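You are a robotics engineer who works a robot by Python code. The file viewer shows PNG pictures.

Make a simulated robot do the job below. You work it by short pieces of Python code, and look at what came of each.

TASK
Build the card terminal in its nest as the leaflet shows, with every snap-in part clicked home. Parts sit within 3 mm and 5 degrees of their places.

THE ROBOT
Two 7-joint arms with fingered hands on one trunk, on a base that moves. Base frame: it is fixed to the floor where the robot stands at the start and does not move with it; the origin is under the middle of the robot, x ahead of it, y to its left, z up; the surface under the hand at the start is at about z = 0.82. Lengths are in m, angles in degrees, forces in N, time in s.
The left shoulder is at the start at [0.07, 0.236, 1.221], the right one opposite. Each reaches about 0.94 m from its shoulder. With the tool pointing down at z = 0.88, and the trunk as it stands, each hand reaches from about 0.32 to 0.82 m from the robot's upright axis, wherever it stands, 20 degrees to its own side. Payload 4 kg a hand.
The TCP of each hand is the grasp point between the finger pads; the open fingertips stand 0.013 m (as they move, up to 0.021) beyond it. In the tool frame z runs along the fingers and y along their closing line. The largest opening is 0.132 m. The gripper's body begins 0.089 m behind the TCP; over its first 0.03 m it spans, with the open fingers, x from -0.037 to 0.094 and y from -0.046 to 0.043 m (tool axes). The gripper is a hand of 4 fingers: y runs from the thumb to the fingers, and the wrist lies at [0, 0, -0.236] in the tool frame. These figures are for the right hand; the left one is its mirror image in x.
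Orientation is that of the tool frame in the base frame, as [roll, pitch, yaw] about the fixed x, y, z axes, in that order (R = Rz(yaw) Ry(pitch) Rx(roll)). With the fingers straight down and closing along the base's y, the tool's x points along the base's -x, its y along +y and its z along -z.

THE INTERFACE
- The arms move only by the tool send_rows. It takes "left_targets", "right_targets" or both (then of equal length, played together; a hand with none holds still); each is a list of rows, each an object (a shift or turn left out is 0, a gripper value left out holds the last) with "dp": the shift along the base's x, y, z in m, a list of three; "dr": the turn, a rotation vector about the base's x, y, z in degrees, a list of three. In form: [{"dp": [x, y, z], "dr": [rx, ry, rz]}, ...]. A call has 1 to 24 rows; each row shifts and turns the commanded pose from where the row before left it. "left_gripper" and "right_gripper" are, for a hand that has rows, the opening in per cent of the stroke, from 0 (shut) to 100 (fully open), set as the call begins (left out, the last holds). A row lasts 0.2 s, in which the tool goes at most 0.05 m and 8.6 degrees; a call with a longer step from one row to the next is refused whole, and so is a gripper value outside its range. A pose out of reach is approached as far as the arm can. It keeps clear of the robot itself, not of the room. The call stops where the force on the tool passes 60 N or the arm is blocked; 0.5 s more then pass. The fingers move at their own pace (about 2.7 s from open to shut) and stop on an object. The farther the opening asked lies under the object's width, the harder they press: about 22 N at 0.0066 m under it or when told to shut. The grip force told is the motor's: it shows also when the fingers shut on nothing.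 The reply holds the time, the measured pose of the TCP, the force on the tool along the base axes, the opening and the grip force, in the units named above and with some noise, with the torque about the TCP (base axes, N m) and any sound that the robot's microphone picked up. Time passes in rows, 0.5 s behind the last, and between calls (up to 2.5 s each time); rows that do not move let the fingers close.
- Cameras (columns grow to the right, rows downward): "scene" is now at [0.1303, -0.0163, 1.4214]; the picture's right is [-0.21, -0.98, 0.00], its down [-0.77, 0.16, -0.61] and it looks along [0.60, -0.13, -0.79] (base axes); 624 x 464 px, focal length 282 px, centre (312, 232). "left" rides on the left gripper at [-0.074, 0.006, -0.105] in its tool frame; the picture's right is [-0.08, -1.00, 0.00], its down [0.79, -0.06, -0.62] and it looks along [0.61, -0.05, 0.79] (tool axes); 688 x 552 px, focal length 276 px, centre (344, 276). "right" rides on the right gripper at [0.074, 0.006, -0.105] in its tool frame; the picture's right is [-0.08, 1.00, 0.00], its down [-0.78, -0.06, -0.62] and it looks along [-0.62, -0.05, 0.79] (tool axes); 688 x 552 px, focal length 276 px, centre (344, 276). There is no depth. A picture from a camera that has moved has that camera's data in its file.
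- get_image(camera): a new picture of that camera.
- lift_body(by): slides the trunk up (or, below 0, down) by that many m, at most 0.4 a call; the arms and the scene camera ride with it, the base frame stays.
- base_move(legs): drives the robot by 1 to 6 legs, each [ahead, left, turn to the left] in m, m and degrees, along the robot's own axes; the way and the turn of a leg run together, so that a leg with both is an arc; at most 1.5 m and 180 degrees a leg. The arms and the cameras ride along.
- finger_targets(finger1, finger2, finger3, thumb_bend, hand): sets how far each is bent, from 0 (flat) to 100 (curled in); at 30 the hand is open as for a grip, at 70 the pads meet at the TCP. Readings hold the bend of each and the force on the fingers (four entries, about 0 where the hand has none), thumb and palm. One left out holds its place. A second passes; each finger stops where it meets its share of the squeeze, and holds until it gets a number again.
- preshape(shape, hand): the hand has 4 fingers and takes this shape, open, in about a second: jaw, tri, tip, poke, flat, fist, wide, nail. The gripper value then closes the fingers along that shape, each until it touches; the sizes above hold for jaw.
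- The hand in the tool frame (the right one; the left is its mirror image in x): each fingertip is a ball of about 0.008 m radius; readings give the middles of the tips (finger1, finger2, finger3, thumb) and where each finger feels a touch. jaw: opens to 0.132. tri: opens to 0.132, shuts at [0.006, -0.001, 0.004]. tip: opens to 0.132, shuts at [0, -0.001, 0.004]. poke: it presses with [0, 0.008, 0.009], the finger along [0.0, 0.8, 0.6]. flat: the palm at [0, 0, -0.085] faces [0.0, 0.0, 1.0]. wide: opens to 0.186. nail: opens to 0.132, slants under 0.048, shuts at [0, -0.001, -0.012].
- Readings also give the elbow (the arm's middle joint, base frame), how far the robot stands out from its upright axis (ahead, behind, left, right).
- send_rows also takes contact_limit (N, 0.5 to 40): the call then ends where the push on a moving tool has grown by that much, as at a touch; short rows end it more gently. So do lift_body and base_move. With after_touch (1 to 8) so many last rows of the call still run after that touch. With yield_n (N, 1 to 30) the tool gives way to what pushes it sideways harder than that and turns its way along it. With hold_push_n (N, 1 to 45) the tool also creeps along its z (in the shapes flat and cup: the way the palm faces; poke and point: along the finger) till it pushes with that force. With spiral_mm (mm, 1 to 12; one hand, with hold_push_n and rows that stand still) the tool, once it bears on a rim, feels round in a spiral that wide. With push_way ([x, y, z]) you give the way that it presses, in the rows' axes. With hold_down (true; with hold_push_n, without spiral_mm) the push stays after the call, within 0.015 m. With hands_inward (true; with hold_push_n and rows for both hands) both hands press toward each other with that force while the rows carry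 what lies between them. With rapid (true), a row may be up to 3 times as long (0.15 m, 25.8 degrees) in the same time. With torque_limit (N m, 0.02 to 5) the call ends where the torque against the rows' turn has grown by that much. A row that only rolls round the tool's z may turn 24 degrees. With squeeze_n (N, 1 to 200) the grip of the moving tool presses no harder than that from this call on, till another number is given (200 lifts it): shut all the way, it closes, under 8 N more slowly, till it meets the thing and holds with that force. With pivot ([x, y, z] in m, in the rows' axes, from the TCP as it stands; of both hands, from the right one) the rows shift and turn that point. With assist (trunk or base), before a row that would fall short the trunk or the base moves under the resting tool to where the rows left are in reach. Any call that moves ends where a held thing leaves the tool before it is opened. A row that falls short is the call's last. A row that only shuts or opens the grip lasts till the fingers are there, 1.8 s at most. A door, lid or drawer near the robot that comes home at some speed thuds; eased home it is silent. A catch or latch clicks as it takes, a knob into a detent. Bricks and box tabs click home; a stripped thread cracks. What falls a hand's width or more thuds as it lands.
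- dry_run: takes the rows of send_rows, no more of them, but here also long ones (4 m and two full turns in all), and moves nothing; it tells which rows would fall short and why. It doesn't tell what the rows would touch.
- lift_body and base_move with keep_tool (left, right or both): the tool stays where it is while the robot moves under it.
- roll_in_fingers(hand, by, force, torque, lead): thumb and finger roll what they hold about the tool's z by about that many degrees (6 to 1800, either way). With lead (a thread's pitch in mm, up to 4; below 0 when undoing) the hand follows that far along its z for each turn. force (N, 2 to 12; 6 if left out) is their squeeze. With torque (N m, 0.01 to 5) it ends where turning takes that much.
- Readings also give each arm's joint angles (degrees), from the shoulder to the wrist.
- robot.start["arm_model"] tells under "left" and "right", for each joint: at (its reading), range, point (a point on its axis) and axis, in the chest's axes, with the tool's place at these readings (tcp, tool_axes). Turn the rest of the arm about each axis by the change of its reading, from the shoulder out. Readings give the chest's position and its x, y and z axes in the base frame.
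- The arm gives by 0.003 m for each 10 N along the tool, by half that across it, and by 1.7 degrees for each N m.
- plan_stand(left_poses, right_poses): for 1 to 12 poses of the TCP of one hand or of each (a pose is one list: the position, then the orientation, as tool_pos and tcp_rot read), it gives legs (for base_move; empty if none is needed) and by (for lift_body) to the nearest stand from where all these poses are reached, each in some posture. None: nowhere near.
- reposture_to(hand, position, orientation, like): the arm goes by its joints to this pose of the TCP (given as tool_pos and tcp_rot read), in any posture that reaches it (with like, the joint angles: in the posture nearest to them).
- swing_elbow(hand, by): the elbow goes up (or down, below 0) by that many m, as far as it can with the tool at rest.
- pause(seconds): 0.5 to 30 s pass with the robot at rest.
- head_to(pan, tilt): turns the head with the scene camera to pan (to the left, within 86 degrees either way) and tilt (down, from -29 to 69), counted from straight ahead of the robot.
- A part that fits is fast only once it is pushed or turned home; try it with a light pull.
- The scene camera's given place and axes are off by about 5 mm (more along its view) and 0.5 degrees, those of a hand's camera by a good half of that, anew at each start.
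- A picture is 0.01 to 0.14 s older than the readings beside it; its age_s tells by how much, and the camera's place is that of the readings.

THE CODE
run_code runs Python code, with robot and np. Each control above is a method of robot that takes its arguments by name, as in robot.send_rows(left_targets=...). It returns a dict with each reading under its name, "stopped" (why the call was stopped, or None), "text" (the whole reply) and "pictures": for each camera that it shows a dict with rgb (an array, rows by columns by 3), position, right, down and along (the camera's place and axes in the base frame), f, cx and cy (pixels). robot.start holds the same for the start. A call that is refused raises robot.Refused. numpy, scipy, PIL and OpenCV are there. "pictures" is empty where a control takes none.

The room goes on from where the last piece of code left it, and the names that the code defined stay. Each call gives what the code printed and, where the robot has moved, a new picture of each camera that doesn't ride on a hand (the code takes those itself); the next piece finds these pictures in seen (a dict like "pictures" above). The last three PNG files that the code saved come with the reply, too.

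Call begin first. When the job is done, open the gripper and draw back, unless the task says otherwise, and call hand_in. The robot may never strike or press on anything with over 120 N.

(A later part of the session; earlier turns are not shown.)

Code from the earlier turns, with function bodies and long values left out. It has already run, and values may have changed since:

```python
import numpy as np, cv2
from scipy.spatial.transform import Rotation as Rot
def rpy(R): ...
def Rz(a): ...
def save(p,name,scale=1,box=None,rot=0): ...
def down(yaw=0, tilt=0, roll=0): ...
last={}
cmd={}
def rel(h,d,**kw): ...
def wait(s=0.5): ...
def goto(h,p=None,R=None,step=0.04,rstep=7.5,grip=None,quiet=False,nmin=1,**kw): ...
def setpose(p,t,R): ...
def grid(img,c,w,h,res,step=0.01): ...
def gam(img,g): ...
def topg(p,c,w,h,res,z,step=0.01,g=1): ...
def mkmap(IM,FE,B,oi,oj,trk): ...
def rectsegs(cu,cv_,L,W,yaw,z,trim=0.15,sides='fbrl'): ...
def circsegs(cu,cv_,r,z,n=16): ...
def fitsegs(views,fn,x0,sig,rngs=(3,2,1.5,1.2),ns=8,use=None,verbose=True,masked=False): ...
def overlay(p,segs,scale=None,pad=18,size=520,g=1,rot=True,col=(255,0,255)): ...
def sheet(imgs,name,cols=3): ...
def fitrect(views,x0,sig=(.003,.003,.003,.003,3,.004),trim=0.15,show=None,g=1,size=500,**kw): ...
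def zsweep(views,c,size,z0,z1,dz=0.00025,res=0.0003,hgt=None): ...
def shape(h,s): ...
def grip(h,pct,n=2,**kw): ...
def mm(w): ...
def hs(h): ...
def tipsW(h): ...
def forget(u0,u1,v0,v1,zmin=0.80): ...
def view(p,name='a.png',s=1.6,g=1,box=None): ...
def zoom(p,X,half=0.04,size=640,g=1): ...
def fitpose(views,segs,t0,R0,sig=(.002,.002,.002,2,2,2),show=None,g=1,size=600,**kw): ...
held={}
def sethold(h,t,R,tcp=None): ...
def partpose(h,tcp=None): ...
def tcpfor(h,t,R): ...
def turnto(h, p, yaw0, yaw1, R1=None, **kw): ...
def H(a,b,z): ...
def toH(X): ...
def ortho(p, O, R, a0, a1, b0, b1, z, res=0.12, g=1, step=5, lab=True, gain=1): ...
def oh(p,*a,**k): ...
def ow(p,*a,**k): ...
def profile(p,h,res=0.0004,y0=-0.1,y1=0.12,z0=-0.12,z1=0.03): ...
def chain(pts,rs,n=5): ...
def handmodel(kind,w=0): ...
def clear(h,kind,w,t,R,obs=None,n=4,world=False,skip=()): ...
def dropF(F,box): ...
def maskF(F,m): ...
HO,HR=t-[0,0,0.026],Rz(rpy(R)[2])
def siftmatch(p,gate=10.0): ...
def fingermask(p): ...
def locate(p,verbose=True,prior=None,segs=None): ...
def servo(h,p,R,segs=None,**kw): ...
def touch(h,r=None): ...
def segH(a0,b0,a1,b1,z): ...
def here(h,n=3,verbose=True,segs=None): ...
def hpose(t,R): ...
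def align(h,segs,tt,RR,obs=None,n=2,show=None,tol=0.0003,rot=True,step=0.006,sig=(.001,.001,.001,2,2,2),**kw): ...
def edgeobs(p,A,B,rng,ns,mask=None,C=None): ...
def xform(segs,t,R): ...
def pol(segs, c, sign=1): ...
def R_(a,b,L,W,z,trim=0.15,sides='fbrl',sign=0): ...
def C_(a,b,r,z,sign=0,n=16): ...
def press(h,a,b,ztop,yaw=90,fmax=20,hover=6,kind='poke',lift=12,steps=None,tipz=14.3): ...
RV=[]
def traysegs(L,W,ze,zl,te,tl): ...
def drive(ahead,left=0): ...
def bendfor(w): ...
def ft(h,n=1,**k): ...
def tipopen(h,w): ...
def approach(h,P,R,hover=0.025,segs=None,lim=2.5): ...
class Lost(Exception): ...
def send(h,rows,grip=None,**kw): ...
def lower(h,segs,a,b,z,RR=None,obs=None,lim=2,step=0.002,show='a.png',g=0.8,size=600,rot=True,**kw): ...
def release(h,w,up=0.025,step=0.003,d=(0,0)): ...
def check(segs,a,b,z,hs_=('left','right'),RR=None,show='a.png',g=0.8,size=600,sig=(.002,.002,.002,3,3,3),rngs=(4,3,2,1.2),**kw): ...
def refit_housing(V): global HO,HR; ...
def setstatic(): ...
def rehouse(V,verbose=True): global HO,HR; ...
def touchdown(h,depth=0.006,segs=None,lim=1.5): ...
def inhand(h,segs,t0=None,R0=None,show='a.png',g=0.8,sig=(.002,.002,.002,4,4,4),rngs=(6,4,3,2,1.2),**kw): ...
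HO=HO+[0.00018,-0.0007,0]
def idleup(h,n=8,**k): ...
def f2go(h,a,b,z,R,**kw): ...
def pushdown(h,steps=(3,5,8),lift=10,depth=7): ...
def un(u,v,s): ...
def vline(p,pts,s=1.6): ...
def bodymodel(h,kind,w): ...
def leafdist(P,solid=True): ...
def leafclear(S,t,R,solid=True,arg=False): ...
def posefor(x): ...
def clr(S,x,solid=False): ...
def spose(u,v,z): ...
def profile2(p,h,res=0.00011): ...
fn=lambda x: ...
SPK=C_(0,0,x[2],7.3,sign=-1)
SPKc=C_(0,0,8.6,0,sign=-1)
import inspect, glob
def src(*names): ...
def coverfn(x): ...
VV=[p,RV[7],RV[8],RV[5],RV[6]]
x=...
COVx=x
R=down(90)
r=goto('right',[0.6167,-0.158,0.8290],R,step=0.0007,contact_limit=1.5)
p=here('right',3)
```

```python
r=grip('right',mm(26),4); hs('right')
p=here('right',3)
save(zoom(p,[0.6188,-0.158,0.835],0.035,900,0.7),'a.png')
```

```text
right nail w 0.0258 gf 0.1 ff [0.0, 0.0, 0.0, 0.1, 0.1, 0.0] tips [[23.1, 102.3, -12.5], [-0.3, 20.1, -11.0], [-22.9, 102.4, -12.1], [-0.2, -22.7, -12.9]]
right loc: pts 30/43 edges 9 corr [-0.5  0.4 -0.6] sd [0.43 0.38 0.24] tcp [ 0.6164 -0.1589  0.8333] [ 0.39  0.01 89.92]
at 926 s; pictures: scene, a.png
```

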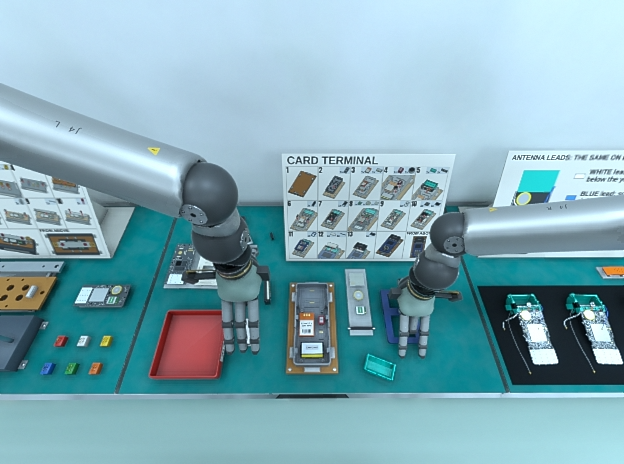

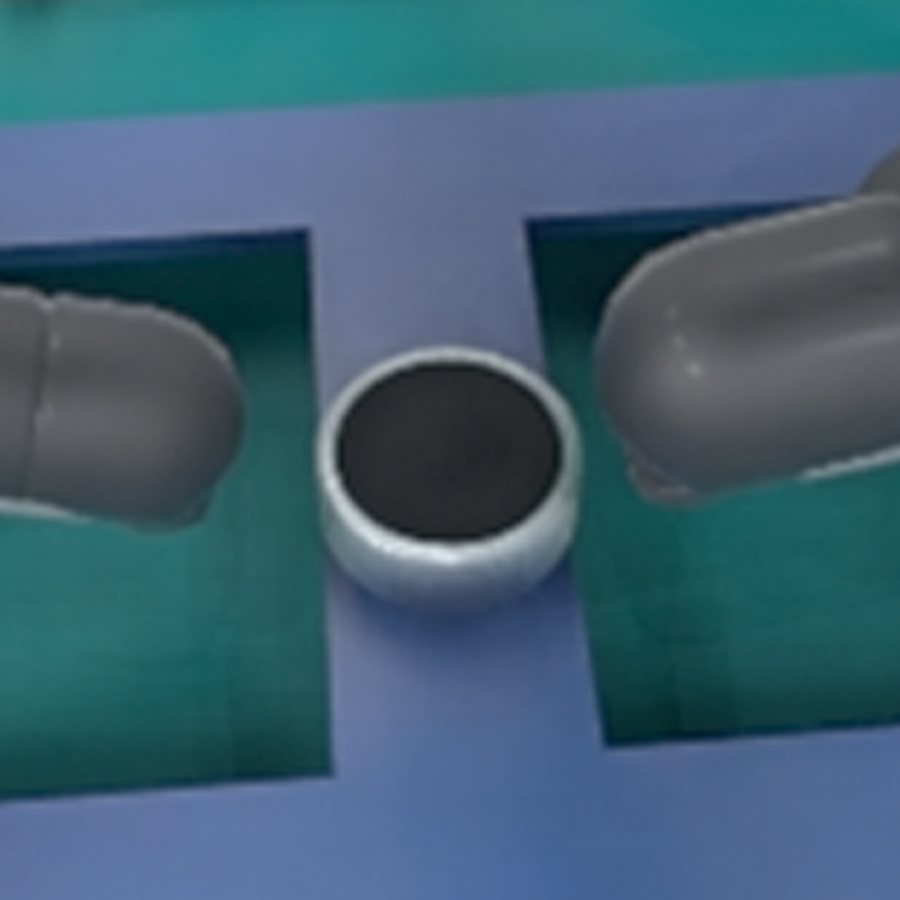

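```python
p0=p
r=rel('right',[0,0,0.04],step=0.01,contact_limit=3,quiet=True)
tipopen('right',30); hs('right')
p=here('right',3)
print(len(SPK),np.round(np.array(SPK[0])*1e3,1),len(SPKc),np.round(np.array(SPKc[0])*1e3,1))
fn=lambda x:circsegs(x[0],x[1],x[3],x[2])
x=fitsegs([p0,p],fn,[0.6188,-0.159,0.8376,0.0086],[.002,.002,.001,.0005],rngs=(3,2,1.2),ns=2)
sheet([overlay(q,fn(x),g=0.7,size=600) for q in (p0,p)],'a.png')
spk=x.copy()
COV=[tuple(s) for s in coverfn(COVx)]
```

```text
right tip w 0.0299 gf 0.1 ff [0.1, 0.0, 0.0, 0.0, 0.0, 0.1] tips [[22.5, 101.1, -9.6], [-0.3, 22.7, 5.8], [-23.0, 101.4, -10.8], [0.5, -24.8, 4.1]]
right loc: pts 66/87 edges 26 corr [-0.6  0.3  0.3] sd [0.23 0.19 0.17] tcp [ 0.6176 -0.1575  0.873 ] [ 0.39  0.   89.92]
16 [[ 8.7  0.   7.3]
 [ 8.   3.3  7.3]
 [10.3  2.   7.3]] 16 [[ 8.6  0.   0. ]
 [ 7.9  3.3  0. ]
 [10.2  2.   0. ]]
fit [ 0.61866 -0.15843  0.83581  0.00894] sd [0.00005 0.00035 0.00052 0.00005] med|r| 0.17 n=61
at 934 s; pictures: scene, a.png
```

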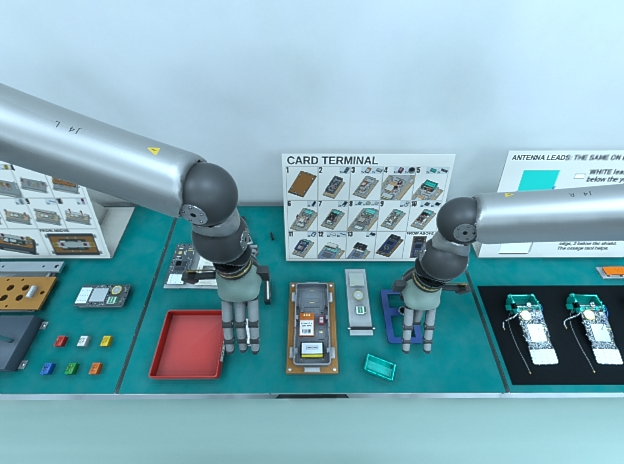

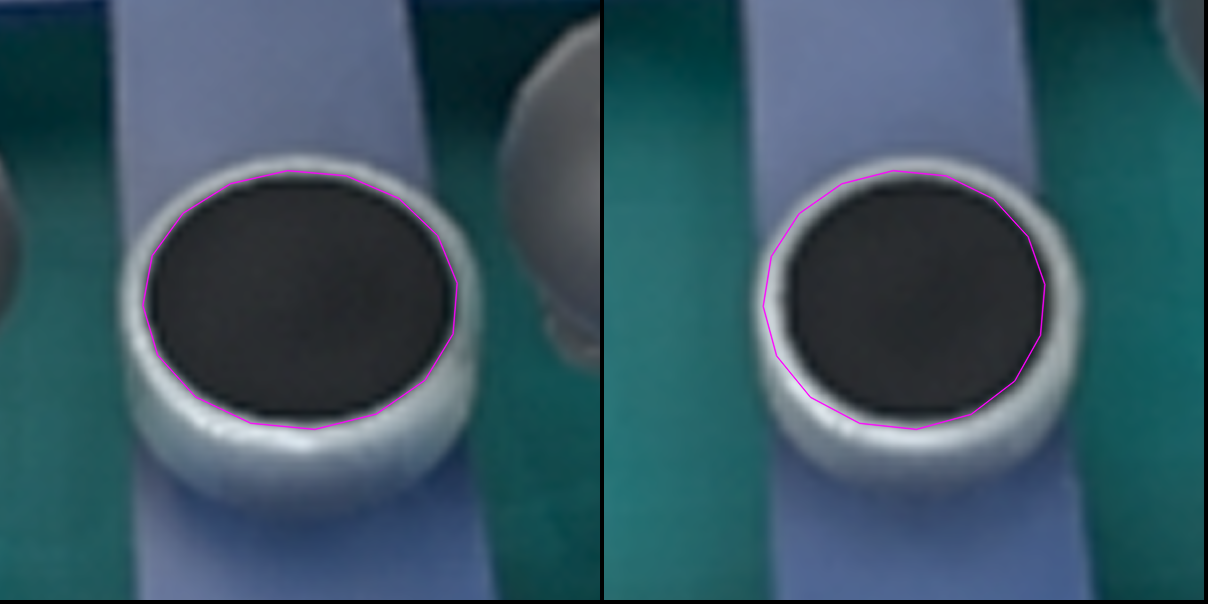

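```python
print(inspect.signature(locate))
for q in (p0,p): locate(q,True,segs=COV)
t,Rk=fitpose([p0,p],SPK,np.array([0.6188,-0.159,0.8303]),np.eye(3),sig=(.002,.002,.001,0,0,0),show='a.png',g=0.7,rngs=(3,2,1.2),ns=2)
spk=t.copy()
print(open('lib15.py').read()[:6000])
```

```text
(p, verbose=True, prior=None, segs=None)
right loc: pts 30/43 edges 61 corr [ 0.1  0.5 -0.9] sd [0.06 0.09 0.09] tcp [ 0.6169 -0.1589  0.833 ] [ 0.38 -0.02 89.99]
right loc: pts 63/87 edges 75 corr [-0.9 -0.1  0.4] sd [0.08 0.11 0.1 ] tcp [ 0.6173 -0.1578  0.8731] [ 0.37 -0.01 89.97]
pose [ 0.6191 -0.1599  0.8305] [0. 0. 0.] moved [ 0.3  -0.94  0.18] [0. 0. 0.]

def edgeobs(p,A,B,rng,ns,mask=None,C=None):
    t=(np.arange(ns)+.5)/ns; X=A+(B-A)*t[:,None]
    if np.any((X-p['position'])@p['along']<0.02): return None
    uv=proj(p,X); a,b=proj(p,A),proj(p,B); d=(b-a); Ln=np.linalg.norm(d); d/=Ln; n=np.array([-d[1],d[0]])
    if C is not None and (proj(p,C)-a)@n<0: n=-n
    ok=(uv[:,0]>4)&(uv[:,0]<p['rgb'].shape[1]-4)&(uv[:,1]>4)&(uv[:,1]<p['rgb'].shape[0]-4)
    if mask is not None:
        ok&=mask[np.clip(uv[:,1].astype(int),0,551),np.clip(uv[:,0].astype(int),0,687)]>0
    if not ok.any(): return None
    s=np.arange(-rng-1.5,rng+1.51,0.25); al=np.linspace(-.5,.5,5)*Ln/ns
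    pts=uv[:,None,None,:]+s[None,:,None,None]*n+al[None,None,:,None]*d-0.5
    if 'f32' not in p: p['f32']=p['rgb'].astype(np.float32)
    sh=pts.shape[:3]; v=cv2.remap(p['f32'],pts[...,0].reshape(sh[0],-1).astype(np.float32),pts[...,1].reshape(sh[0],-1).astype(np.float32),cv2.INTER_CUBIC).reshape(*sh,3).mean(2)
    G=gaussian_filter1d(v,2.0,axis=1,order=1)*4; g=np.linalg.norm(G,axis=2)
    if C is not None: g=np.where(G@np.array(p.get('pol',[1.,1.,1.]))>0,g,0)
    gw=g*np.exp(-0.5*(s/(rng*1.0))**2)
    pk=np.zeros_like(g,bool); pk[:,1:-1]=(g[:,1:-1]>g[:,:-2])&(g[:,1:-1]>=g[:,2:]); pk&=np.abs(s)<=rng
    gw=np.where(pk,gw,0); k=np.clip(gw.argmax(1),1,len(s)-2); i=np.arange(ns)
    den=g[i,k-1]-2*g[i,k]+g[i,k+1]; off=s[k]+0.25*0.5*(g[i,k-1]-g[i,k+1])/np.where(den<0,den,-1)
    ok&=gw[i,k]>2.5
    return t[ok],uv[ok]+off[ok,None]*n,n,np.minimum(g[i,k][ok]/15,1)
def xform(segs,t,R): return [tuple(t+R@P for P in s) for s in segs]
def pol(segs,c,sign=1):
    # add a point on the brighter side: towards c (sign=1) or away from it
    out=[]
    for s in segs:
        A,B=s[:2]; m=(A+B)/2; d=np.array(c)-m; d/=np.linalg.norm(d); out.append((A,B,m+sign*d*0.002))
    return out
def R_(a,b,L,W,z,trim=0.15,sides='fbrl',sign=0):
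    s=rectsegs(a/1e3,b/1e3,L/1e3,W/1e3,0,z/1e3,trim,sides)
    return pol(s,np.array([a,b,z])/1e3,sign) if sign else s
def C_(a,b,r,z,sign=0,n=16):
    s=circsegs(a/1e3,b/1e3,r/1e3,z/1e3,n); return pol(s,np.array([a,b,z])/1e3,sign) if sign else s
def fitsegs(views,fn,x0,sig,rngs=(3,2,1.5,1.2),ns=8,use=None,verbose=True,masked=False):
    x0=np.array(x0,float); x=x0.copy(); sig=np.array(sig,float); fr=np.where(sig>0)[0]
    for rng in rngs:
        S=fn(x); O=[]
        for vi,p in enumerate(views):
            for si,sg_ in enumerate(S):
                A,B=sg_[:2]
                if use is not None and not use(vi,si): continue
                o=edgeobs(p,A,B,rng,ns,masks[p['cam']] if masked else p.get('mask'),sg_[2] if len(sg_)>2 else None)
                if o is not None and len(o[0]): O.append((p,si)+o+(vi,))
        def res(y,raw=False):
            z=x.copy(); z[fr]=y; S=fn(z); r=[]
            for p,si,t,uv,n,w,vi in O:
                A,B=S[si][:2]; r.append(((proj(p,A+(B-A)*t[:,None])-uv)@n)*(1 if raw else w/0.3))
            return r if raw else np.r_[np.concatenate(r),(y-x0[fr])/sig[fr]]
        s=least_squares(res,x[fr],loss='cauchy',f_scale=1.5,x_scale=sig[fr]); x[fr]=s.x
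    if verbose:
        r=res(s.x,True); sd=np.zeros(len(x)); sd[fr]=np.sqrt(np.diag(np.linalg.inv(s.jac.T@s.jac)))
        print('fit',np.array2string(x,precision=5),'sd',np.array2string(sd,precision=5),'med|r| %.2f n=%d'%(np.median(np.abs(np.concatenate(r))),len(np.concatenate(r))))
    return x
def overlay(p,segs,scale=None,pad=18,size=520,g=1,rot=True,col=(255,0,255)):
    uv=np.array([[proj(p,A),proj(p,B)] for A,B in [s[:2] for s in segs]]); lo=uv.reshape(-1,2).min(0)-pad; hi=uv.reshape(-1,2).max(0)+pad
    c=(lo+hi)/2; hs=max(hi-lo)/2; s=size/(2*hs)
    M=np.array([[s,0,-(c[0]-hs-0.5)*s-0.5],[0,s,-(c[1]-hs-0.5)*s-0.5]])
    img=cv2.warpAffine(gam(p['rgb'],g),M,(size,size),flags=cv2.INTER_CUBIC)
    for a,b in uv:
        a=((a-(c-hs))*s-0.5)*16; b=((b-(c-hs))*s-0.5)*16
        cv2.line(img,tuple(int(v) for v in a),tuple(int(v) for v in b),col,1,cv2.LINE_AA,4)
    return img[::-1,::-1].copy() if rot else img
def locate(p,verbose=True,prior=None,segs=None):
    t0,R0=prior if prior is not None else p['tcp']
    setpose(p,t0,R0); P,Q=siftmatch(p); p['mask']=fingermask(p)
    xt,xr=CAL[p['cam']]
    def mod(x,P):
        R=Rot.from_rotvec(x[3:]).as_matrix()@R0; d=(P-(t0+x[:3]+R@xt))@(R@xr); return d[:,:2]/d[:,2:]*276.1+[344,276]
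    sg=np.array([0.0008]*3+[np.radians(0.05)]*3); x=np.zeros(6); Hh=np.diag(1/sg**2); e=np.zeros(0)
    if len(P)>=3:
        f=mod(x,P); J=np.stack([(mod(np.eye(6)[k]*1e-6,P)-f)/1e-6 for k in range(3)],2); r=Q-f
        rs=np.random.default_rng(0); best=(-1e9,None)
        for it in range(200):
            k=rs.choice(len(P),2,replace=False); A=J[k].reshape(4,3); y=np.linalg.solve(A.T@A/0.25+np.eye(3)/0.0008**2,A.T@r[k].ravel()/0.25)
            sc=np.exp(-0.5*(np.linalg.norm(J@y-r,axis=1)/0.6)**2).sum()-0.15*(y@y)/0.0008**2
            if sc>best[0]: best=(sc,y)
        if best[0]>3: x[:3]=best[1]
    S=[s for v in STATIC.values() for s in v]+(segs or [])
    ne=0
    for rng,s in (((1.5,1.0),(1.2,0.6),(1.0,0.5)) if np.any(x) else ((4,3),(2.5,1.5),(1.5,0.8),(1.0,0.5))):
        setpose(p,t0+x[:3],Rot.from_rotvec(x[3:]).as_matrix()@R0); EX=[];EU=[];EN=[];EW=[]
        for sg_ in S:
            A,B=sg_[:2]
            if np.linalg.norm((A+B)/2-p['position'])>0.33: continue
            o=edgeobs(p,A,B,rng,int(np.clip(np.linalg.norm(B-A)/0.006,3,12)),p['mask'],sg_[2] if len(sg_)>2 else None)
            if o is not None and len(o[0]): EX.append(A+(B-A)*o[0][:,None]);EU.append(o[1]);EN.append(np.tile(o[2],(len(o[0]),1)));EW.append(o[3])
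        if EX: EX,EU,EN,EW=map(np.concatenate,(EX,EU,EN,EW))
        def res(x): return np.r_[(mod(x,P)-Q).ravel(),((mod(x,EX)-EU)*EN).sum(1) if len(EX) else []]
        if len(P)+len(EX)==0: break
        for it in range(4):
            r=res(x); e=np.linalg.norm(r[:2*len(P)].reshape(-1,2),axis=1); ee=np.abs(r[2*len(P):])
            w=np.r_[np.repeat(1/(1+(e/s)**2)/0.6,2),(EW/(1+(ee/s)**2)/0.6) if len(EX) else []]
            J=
at 934 s; pictures: a.png
```

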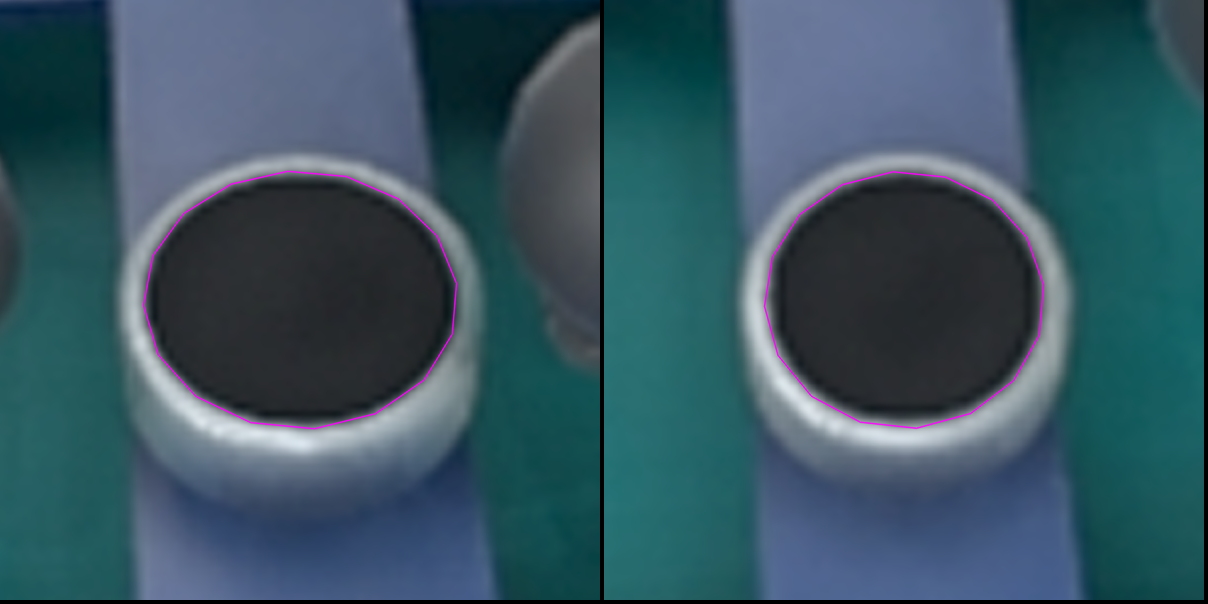

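```python
Rg=down(90,0,2)
p,ok=approach('right',[0.6186,-0.1595,0.8412],Rg,hover=0.015,segs=COV)
t,Rk=fitpose([p],SPK,spk,np.eye(3),sig=(.002,.002,0,0,0,0),rngs=(3,2,1.2),ns=2)
im=[zoom(p,[0.6188,-0.159,0.835],0.035,700,0.7)]
if ok:
    r=grip('right',0,5,squeeze_n=4); hs('right'); touch('right',r)
    p=here('right',3,segs=COV); im.append(zoom(p,[0.6188,-0.159,0.835],0.035,700,0.7))
sheet(im,'a.png')
```

```text
right loc: pts 46/60 edges 85 corr [0.  0.1 0.2] sd [0.07 0.08 0.09] tcp [ 0.6183 -0.1593  0.8559] [ 1.78 -0.1  90.07]
approach ok True err [-0.01 -0.54 -0.16] sd [0.07 0.07 0.1 ]
    right tip w 0.0299 gf 0.1 ff [0.1, 0.0, 0.1, 0.0, 0.1, 0.0] tips [[22.5, 101.1, -9.6], [-0.3, 22.7, 5.8], [-23.0, 101.4, -10.8], [0.5, -24.8, 4.1]]
pose [ 0.6191 -0.1602  0.8305] [0. 0. 0.] moved [-0.   -0.25  0.  ] [0. 0. 0.]
    right tip w 0.0161 gf 4.4 ff [0.1, 3.8, 0.0, 0.0, 3.8, 0.0] tips [[23.1, 88.3, -2.4], [0.2, 17.4, 4.5], [-22.8, 88.8, -2.4], [0.0, -17.1, 3.5]]
    ['right_mean force: [0.32, 0.01, 0.12]', 'right_touch: [-, [-0.0003, 0.0108, 0.0046], -, [0.0008, -0.0097, 0.004]]']
right loc: pts 41/57 edges 59 corr [-0.3 -0.1 -0.2] sd [0.07 0.07 0.09] tcp [ 0.6186 -0.1601  0.841 ] [ 1.91 -0.19 90.05]
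at 942 s; pictures: scene, a.png
```

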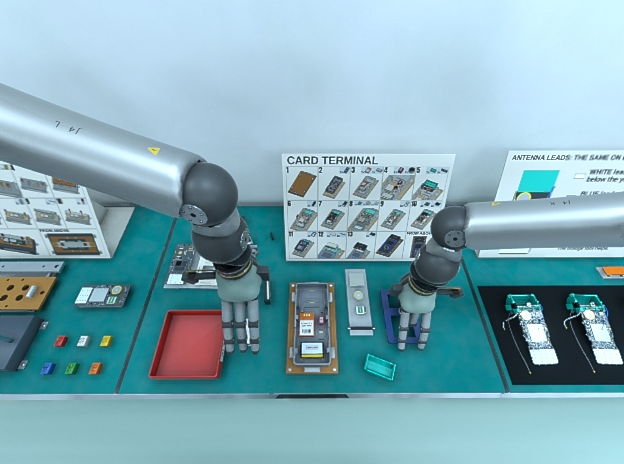

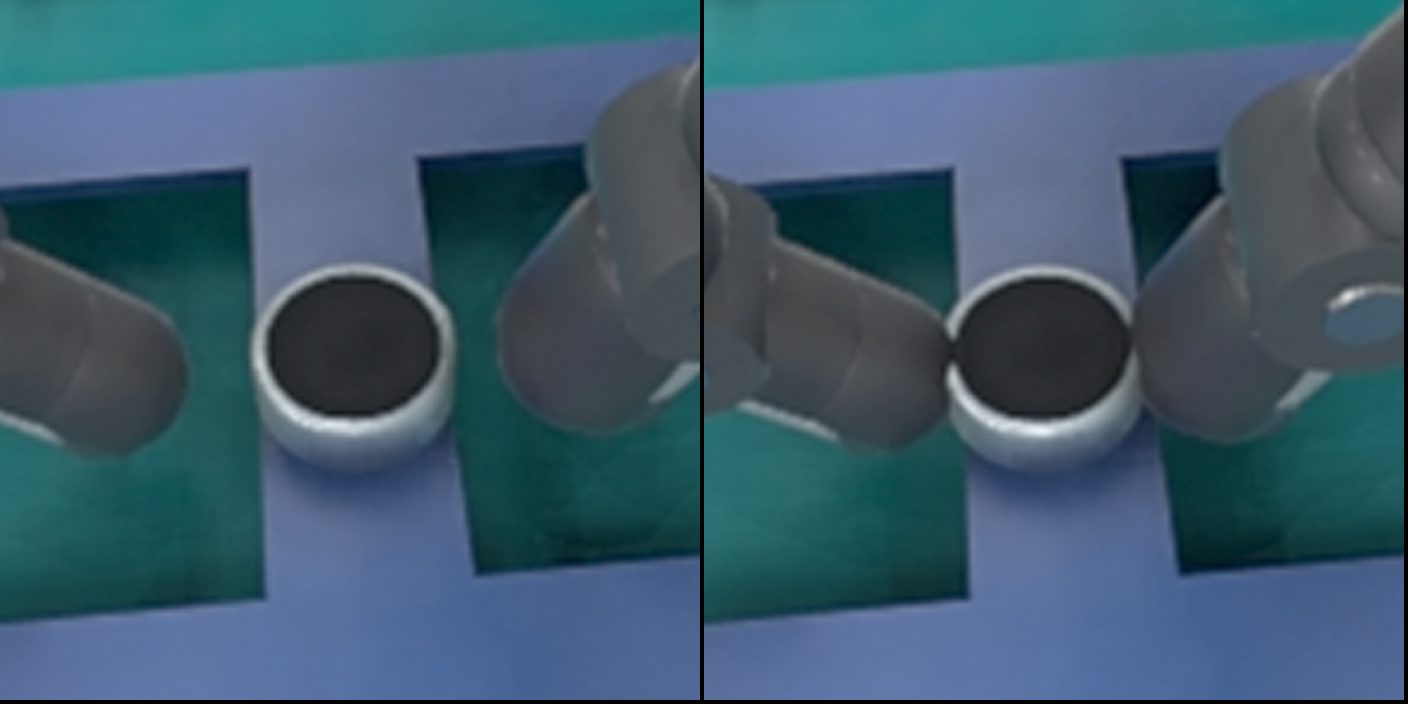

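```python
sethold('right',t,np.eye(3))
r=rel('right',[0,0,0.004],step=0.002,quiet=True); r=wait(2); hs('right'); touch('right',r)
p=inhand('right',SPK,g=0.7,sig=(.001,.001,.0005,5,5,0),rngs=(3,2,1.2),ns=2)
r=wait(3); hs('right'); touch('right',r)
p=inhand('right',SPK,g=0.7,sig=(.001,.001,.0005,5,5,0),rngs=(3,2,1.2),ns=2)
```

```text
right tip w 0.0157 gf 3.3 ff [0.0, 3.7, 0.0, 0.1, 3.7, 0.0] tips [[23.1, 87.3, -1.4], [0.2, 17.4, 4.5], [-22.6, 90.2, -2.8], [0.0, -17.1, 3.5]]
    ['right_mean force: [0.0, -0.1, -0.1]', 'right_touch: [-, [-0.0001, 0.0115, 0.0044], -, [-0.0004, -0.0087, 0.0038]]']
pose [ 0.6175 -0.1597  0.8336] [ 0.19 -0.02 -0.04] moved [-1.48 -0.12  0.14] [ 0.2  -0.01  0.  ]
   in hand [ 0.3  0.7 10.4]
    right tip w 0.0157 gf 3.8 ff [0.1, 3.7, 0.1, 0.1, 3.8, 0.1] tips [[23.1, 87.3, -1.4], [0.2, 17.4, 4.5], [-22.6, 90.2, -2.8], [0.0, -17.1, 3.5]]
    ['right_mean force: [-0.16, -0.21, 0.08]', 'right_touch: [-, [0.0004, 0.0114, 0.0051], -, [-0.0004, -0.0088, 0.0049]]']
pose [ 0.6175 -0.1598  0.8337] [ 0.1   0.01 -0.04] moved [-0.01 -0.09  0.12] [-0.09  0.03  0.  ]
   in hand [ 0.4  0.7 10.3]
at 949 s; pictures: scene, a.png
```

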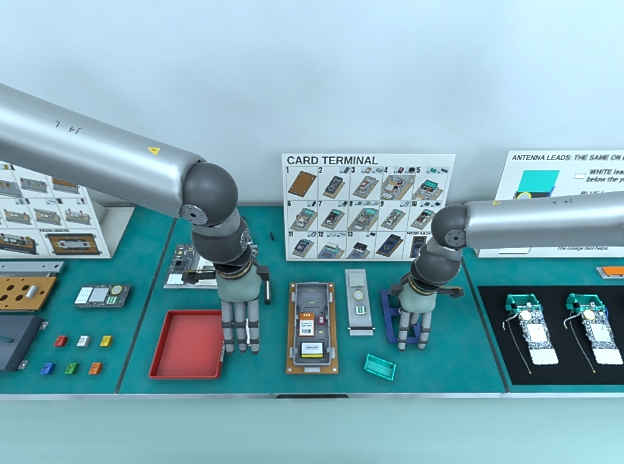

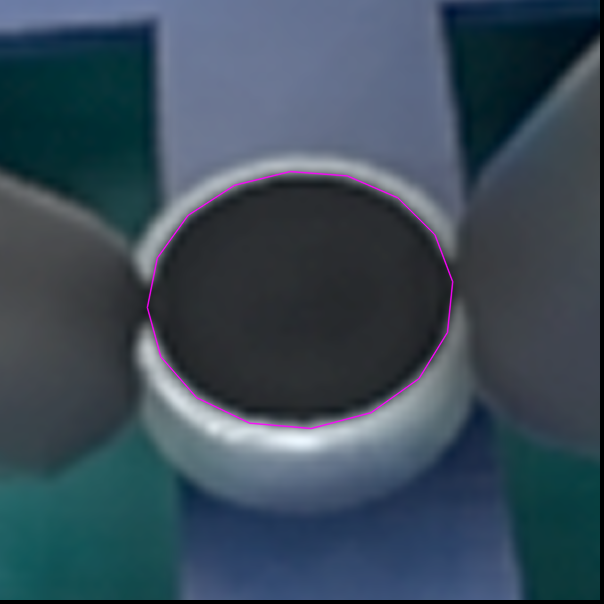

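```python
r=goto('right',[0.6175,-0.16,0.876],step=0.006,quiet=True)
r=goto('left',H(-26.6,95,60),down(90),step=0.03)
r=goto('right',H(-26.6,-22.3,46),step=0.01); hs('right')
V=[here('right',3),here('left',3)]
rehouse(V); print(HO,rpy(HR))
view(V[0],'a.png',1.5,0.8); view(V[1],'b.png',1.5,0.8)
```

```text
left t=952.5 pos [0.5637 0.1633 0.8918] rot [ 0.3 -0.1 90.2] F [ 0.4 -0.4  0.6] w 0.1846 gf 0.0 stop None
right t=957.5 pos [0.5631 0.0459 0.8775] rot [ 1.7  0.5 90. ] F [-0.8  0.3 -0.2] w 0.016 gf 4.4 stop None
    right tip w 0.016 gf 4.4 ff [0.1, 4.1, 0.0, 0.0, 4.0, 0.0] tips [[23.1, 87.3, -1.4], [0.2, 17.4, 4.5], [-22.6, 90.2, -2.8], [-0.3, -16.2, 4.5]]
right loc: pts 27/37 edges 97 corr [-1.9  1.7 -0.9] sd [0.1  0.08 0.11] tcp [0.5612 0.0474 0.8765] [ 1.7   0.47 89.99]
left loc: pts 96/104 edges 103 corr [1.5 0.3 0.7] sd [0.13 0.11 0.12] tcp [0.563  0.1637 0.8901] [ 0.29 -0.01 90.21]
pose [0.5893 0.0693 0.8293] [ 0.    0.   -0.05] moved [0.45 0.25 0.  ] [ 0.    0.   -0.03]
[0.5893 0.0693 0.8293] [ 0.      0.     -0.0454]
at 958 s; pictures: scene, a.png, b.png
```

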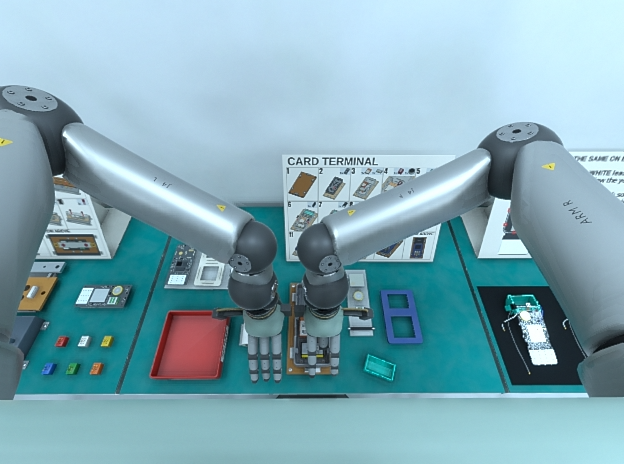

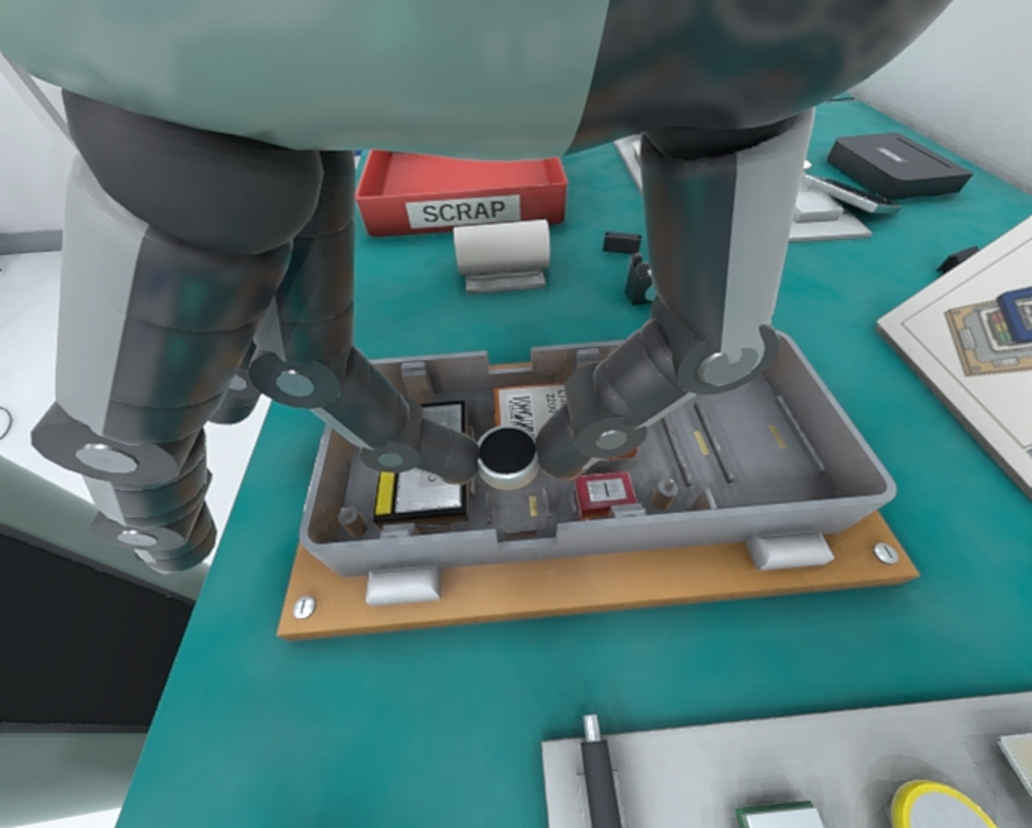

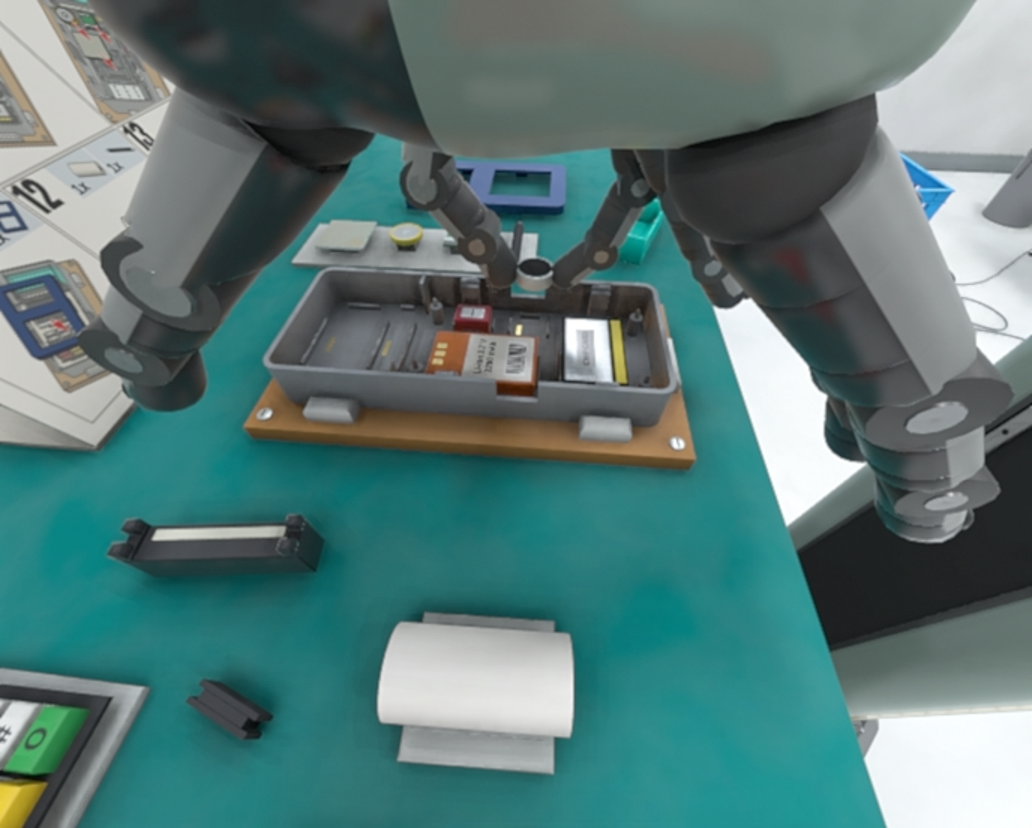

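```python
t,Rk=fitpose(V,SPK,*partpose('right'),sig=(.001,.001,.001,5,5,0),rngs=(3,2,1.2),ns=2); sethold('right',t,Rk); print(toH(t),held['right'][0]*1e3)
sheet([oh(V[0],-52,2,-45,5,7,res=0.08,g=0.6,step=2),oh(V[1],-52,2,-45,5,7,res=0.08,g=0.6,step=2)],'a.png')
for zb in (18,16,15,14):
    tt,Rt=tcpfor('right',H(-26.6,-22.3,zb),Rk)
    print(zb,toH(tt).round(1),clear('right','tip',17,tt,Rt),clear('right','tip',24,tt,Rt,n=2))
```

```text
pose [0.5605 0.0469 0.8669] [ 0.59 -1.76 -0.08] moved [-0.19 -0.24  0.69] [ 1.15 -1.61  0.  ]
[-28.8298 -22.4369  37.6381] [0.6048 0.8997 9.6101]
18 [-25.4 -21.6  27.6] [(0.7, 'tnail', 'red'), (2.2, 'thumb', 'red'), (3.9, 'fnail', 'card'), (4.6, 'f2', 'card')] [(-0.7, 'tnail', 'red'), (0.9, 'fnail', 'card')]
16 [-25.4 -21.6  25.6] [(0.4, 'thumb', 'red'), (0.6, 'tnail', 'red'), (2.7, 'f2', 'card'), (3.5, 'fnail', 'card')] [(-2.7, 'tnail', 'red'), (-0.7, 'thumb', 'red')]
15 [-25.4 -21.6  24.6] [(-0.5, 'thumb', 'red'), (0.6, 'tnail', 'red'), (1.9, 'f2', 'card'), (3.5, 'fnail', 'card')] [(-3.2, 'tnail', 'red'), (-1.6, 'thumb', 'red')]
14 [-25.4 -21.6  23.6] [(-1.4, 'thumb', 'red'), (0.6, 'tnail', 'red'), (1.0, 'f2', 'card'), (3.5, 'fnail', 'card')] [(-3.2, 'tnail', 'red'), (-2.6, 'thumb', 'red')]
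at 958 s; pictures: a.png
```

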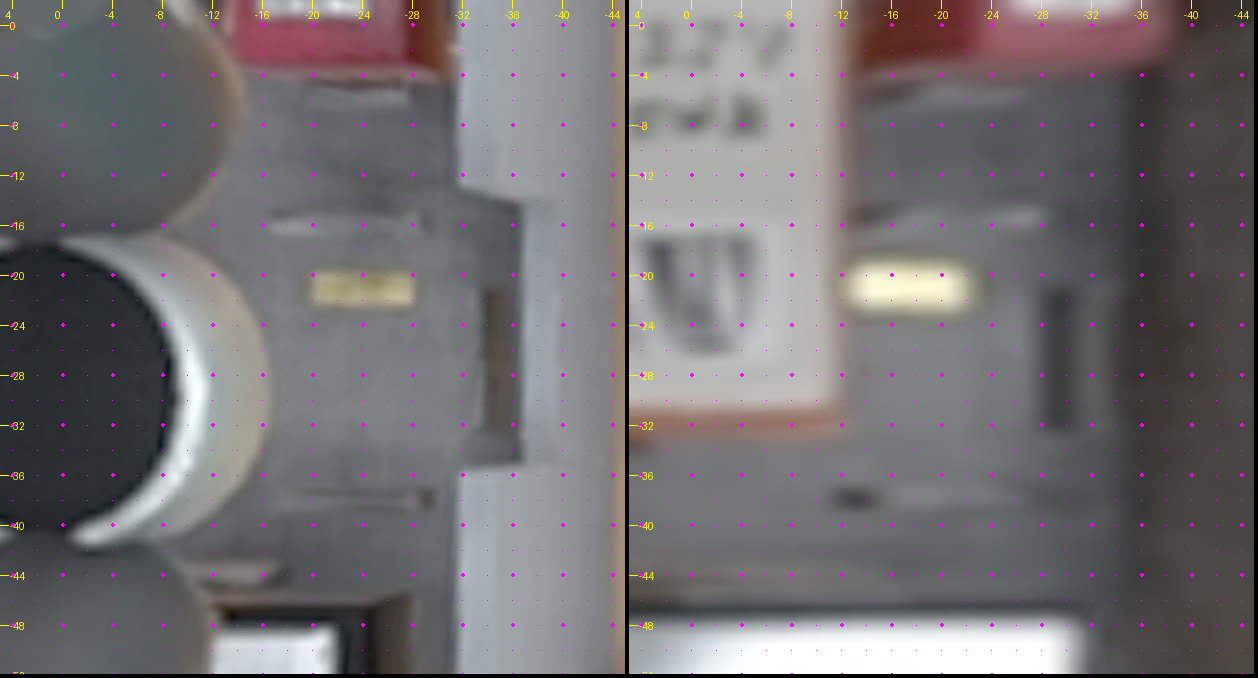

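```python
code='''
def meas(h,segs,obs=None,sig=(.001,.001,.001,3,3,2),rngs=(3,2,1.2),ns=8,show=None,g=0.7,size=600,xs=None,n=3):
    V=[here(h,n,False,xs)]+([here(obs,n,False,xs)] if obs else [])
    t0,R0=partpose(h)
    fn=lambda x:xform(segs,x[:3],Rot.from_rotvec(x[3:],degrees=True).as_matrix()@R0)
    x=fitsegs(V,fn,np.r_[t0,0,0,0],sig,verbose=False,rngs=rngs,ns=ns)
    t=x[:3];R=Rot.from_rotvec(x[3:],degrees=True).as_matrix()@R0; sethold(h,t,R)
    print('   part H',toH(t).round(2),'rpy',rpy(HR.T@R).round(2),'| slip',((t-t0)*1e3).round(2),x[3:].round(1),'| tcp',toH(cmd[h][0]).round(1),'ff',last[h+'_finger forces'])
    if show: sheet([overlay(p,fn(x),g=g,size=size) for p in V],show)
    return V,t,R
def mvpart(h,t,R=None,step=0.002,lim=2,**kw):
    t0,R0=partpose(h)
    P,Rt=tcpfor(h,t,R0 if R is None else R)
    r=goto(h,P,Rt,step=step,rstep=2,quiet=True,**(dict(contact_limit=lim) if lim else {}),**kw)
    if not r['ok']: touch(h,r)
    return r
'''
open('lib20.py','w').write(code); exec(code)
for zb,stp in ((26,0.003),(21,0.002),(18,0.001),(17,0.001)):
    r=mvpart('right',H(-26.7,-22.3,zb),step=stp,lim=1.5)
    V,t,Rk=meas('right',SPK,'left',sig=(.0007,.0007,.0007,2,2,0),ns=2)
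    if not r['ok']: break
hs('right')
sheet([zoom(q,H(-26.7,-22.3,14),0.04,800,0.7) for q in V],'a.png')
```

```text
part H [-26.94 -22.27  24.96] rpy [ 0.31 -3.58 -0.03] | slip [ 0.24  0.34 -0.59] [-0.3 -1.8  0. ] | tcp [-26.  -21.9  35.1] ff [0.1, 4.0, 0.0, 0.0, 3.9, 0.0]
   part H [-25.98 -22.6   21.38] rpy [ 0.55 -3.22 -0.04] | slip [-0.06 -0.09  0.17] [0.2 0.4 0. ] | tcp [-25.  -22.2  31.4] ff [0.0, 4.0, 0.0, 0.1, 3.9, 0.0]
   part H [-27.03 -21.72  18.09] rpy [-0.37 -3.37  0.01] | slip [ 0.09 -0.01 -0.18] [-0.9 -0.1  0. ] | tcp [-26.1 -21.3  28.3] ff [0.0, 4.0, 0.0, 0.1, 3.9, 0.0]
   part H [-26.64 -22.81  17.28] rpy [ 0.36 -1.14 -0.02] | slip [0.22 0.01 0.07] [0.7 2.2 0. ] | tcp [-25.9 -22.4  27.4] ff [0.0, 4.1, 0.0, 0.0, 4.1, 0.1]
    right tip w 0.016 gf 4.0 ff [0.0, 4.1, 0.0, 0.0, 4.1, 0.1] tips [[23.1, 87.3, -1.4], [0.2, 17.4, 4.5], [-22.6, 90.2, -2.8], [-0.8, -16.9, 4.4]]
at 966 s; pictures: scene, a.png
```

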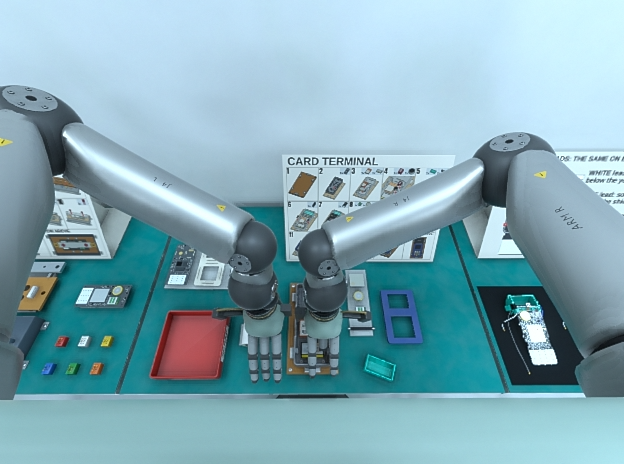

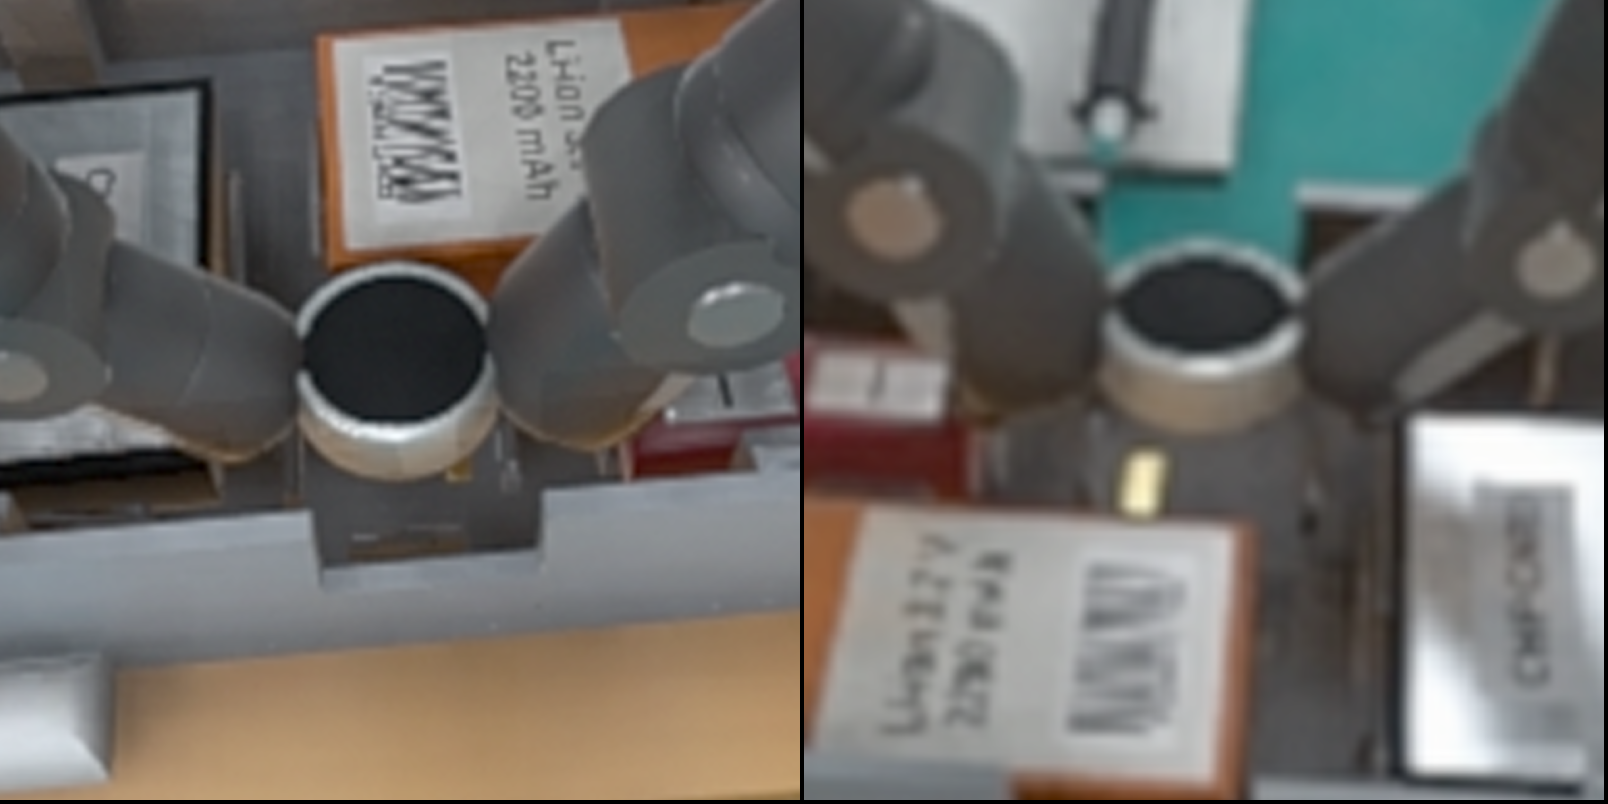

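```python
for i in range(5):
    r=mvpart('right',H(-26.7,-22.3,16.0),step=0.0007,lim=1.0)
    V,t,Rk=meas('right',SPK,'left',sig=(.0005,.0005,.0005,2,2,0),ns=2)
    e=toH(t)-[-26.7,-22.3,16]
    if np.hypot(*e[:2])<0.3 or not r['ok']: break
hs('right'); touch('right',wait(0.5))
sheet([zoom(q,H(-26.7,-22.3,14),0.04,800,0.7) for q in V],'a.png')
```

```text
part H [-26.54 -22.23  16.18] rpy [ 0.17 -1.8  -0.01] | slip [ 0.07  0.06 -0.13] [-0.2 -0.7  0. ] | tcp [-25.9 -21.9  26.4] ff [0.0, 4.0, 0.1, 0.1, 4.1, 0.0]
    right tip w 0.016 gf 3.8 ff [0.0, 4.0, 0.1, 0.1, 4.1, 0.0] tips [[23.1, 87.3, -1.4], [0.2, 17.4, 4.5], [-22.6, 90.2, -2.8], [-0.8, -16.9, 4.4]]
    ['right_mean force: [0.16, 0.2, -0.32]', 'right_touch: [-, [-0.0013, 0.0112, 0.0049], -, [0.0006, -0.009, 0.0039]]']
at 968 s; pictures: scene, a.png
```

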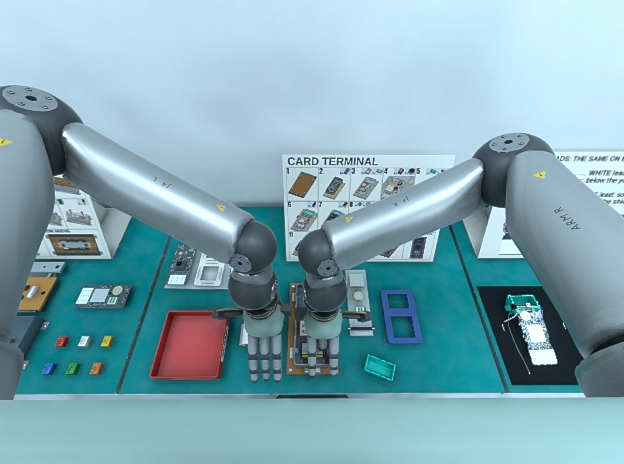

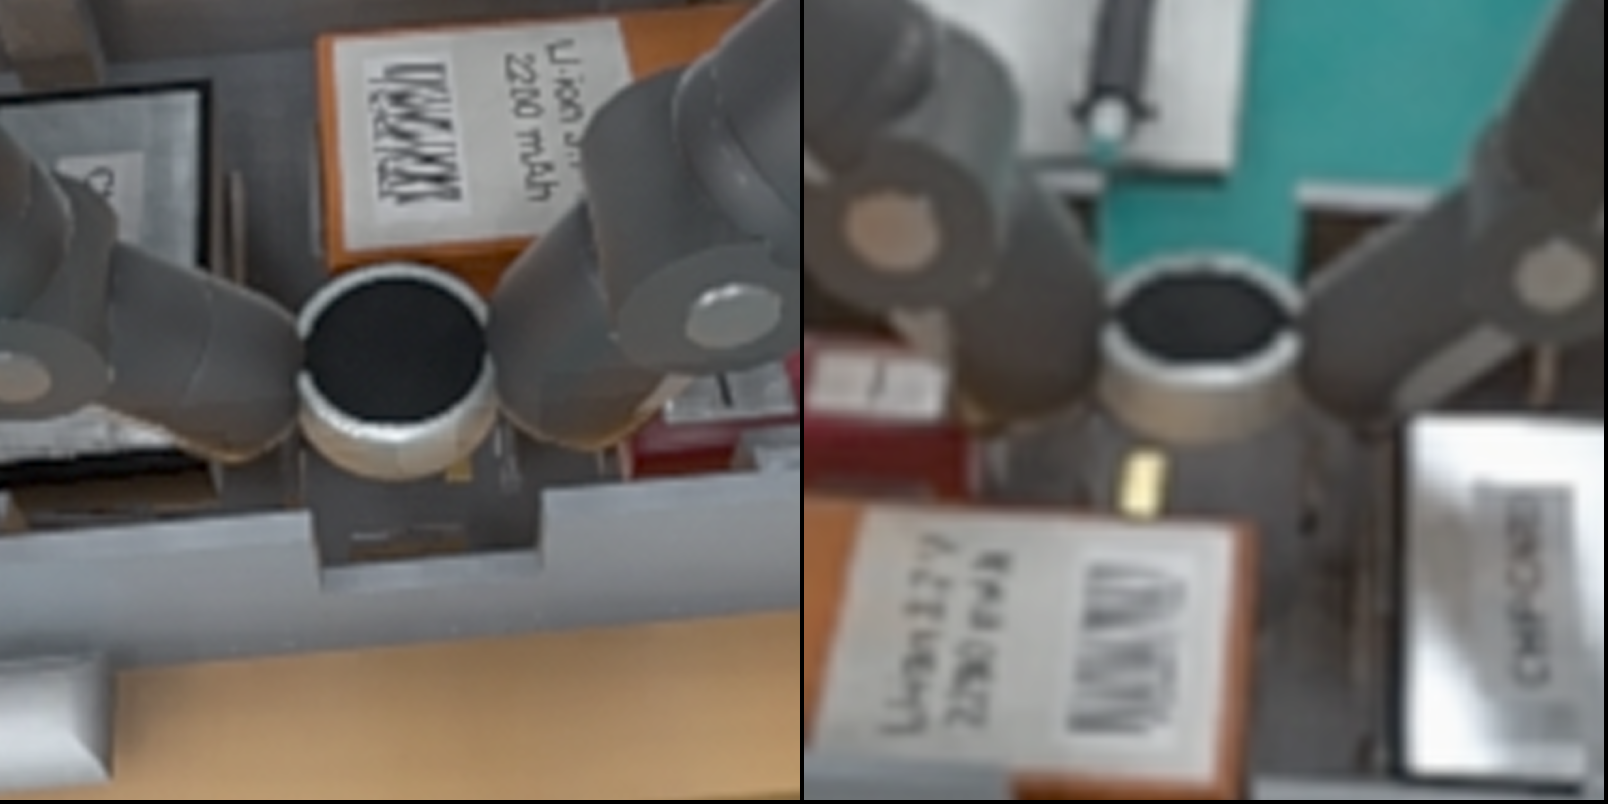

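```python
r=grip('right',mm(21.5),3); hs('right'); touch('right',r)
t,Rk=check(SPK,-26.7,-22.3,3.5,ns=2,sig=(.002,.002,.002,6,6,0))[:2] if False else (None,None)
V=[here('right',3,False),here('left',3,False)]
sheet([zoom(q,H(-26.7,-22.3,10),0.04,800,0.7) for q in V],'a.png')
```

```text
right tip w 0.0202 gf 0.0 ff [0.0, 0.0, 0.0, 0.0, 1.8, 0.1] tips [[23.1, 87.3, -1.4], [0.5, 17.9, 5.7], [-23.7, 86.1, -0.5], [0.3, -19.1, 2.3]]
    ['right_mean force: [-0.7, 0.1, 0.1]', 'right_touch: [-, -, -, [-0.0017, -0.0229, 0.0127]]']
at 971 s; pictures: scene, a.png
```

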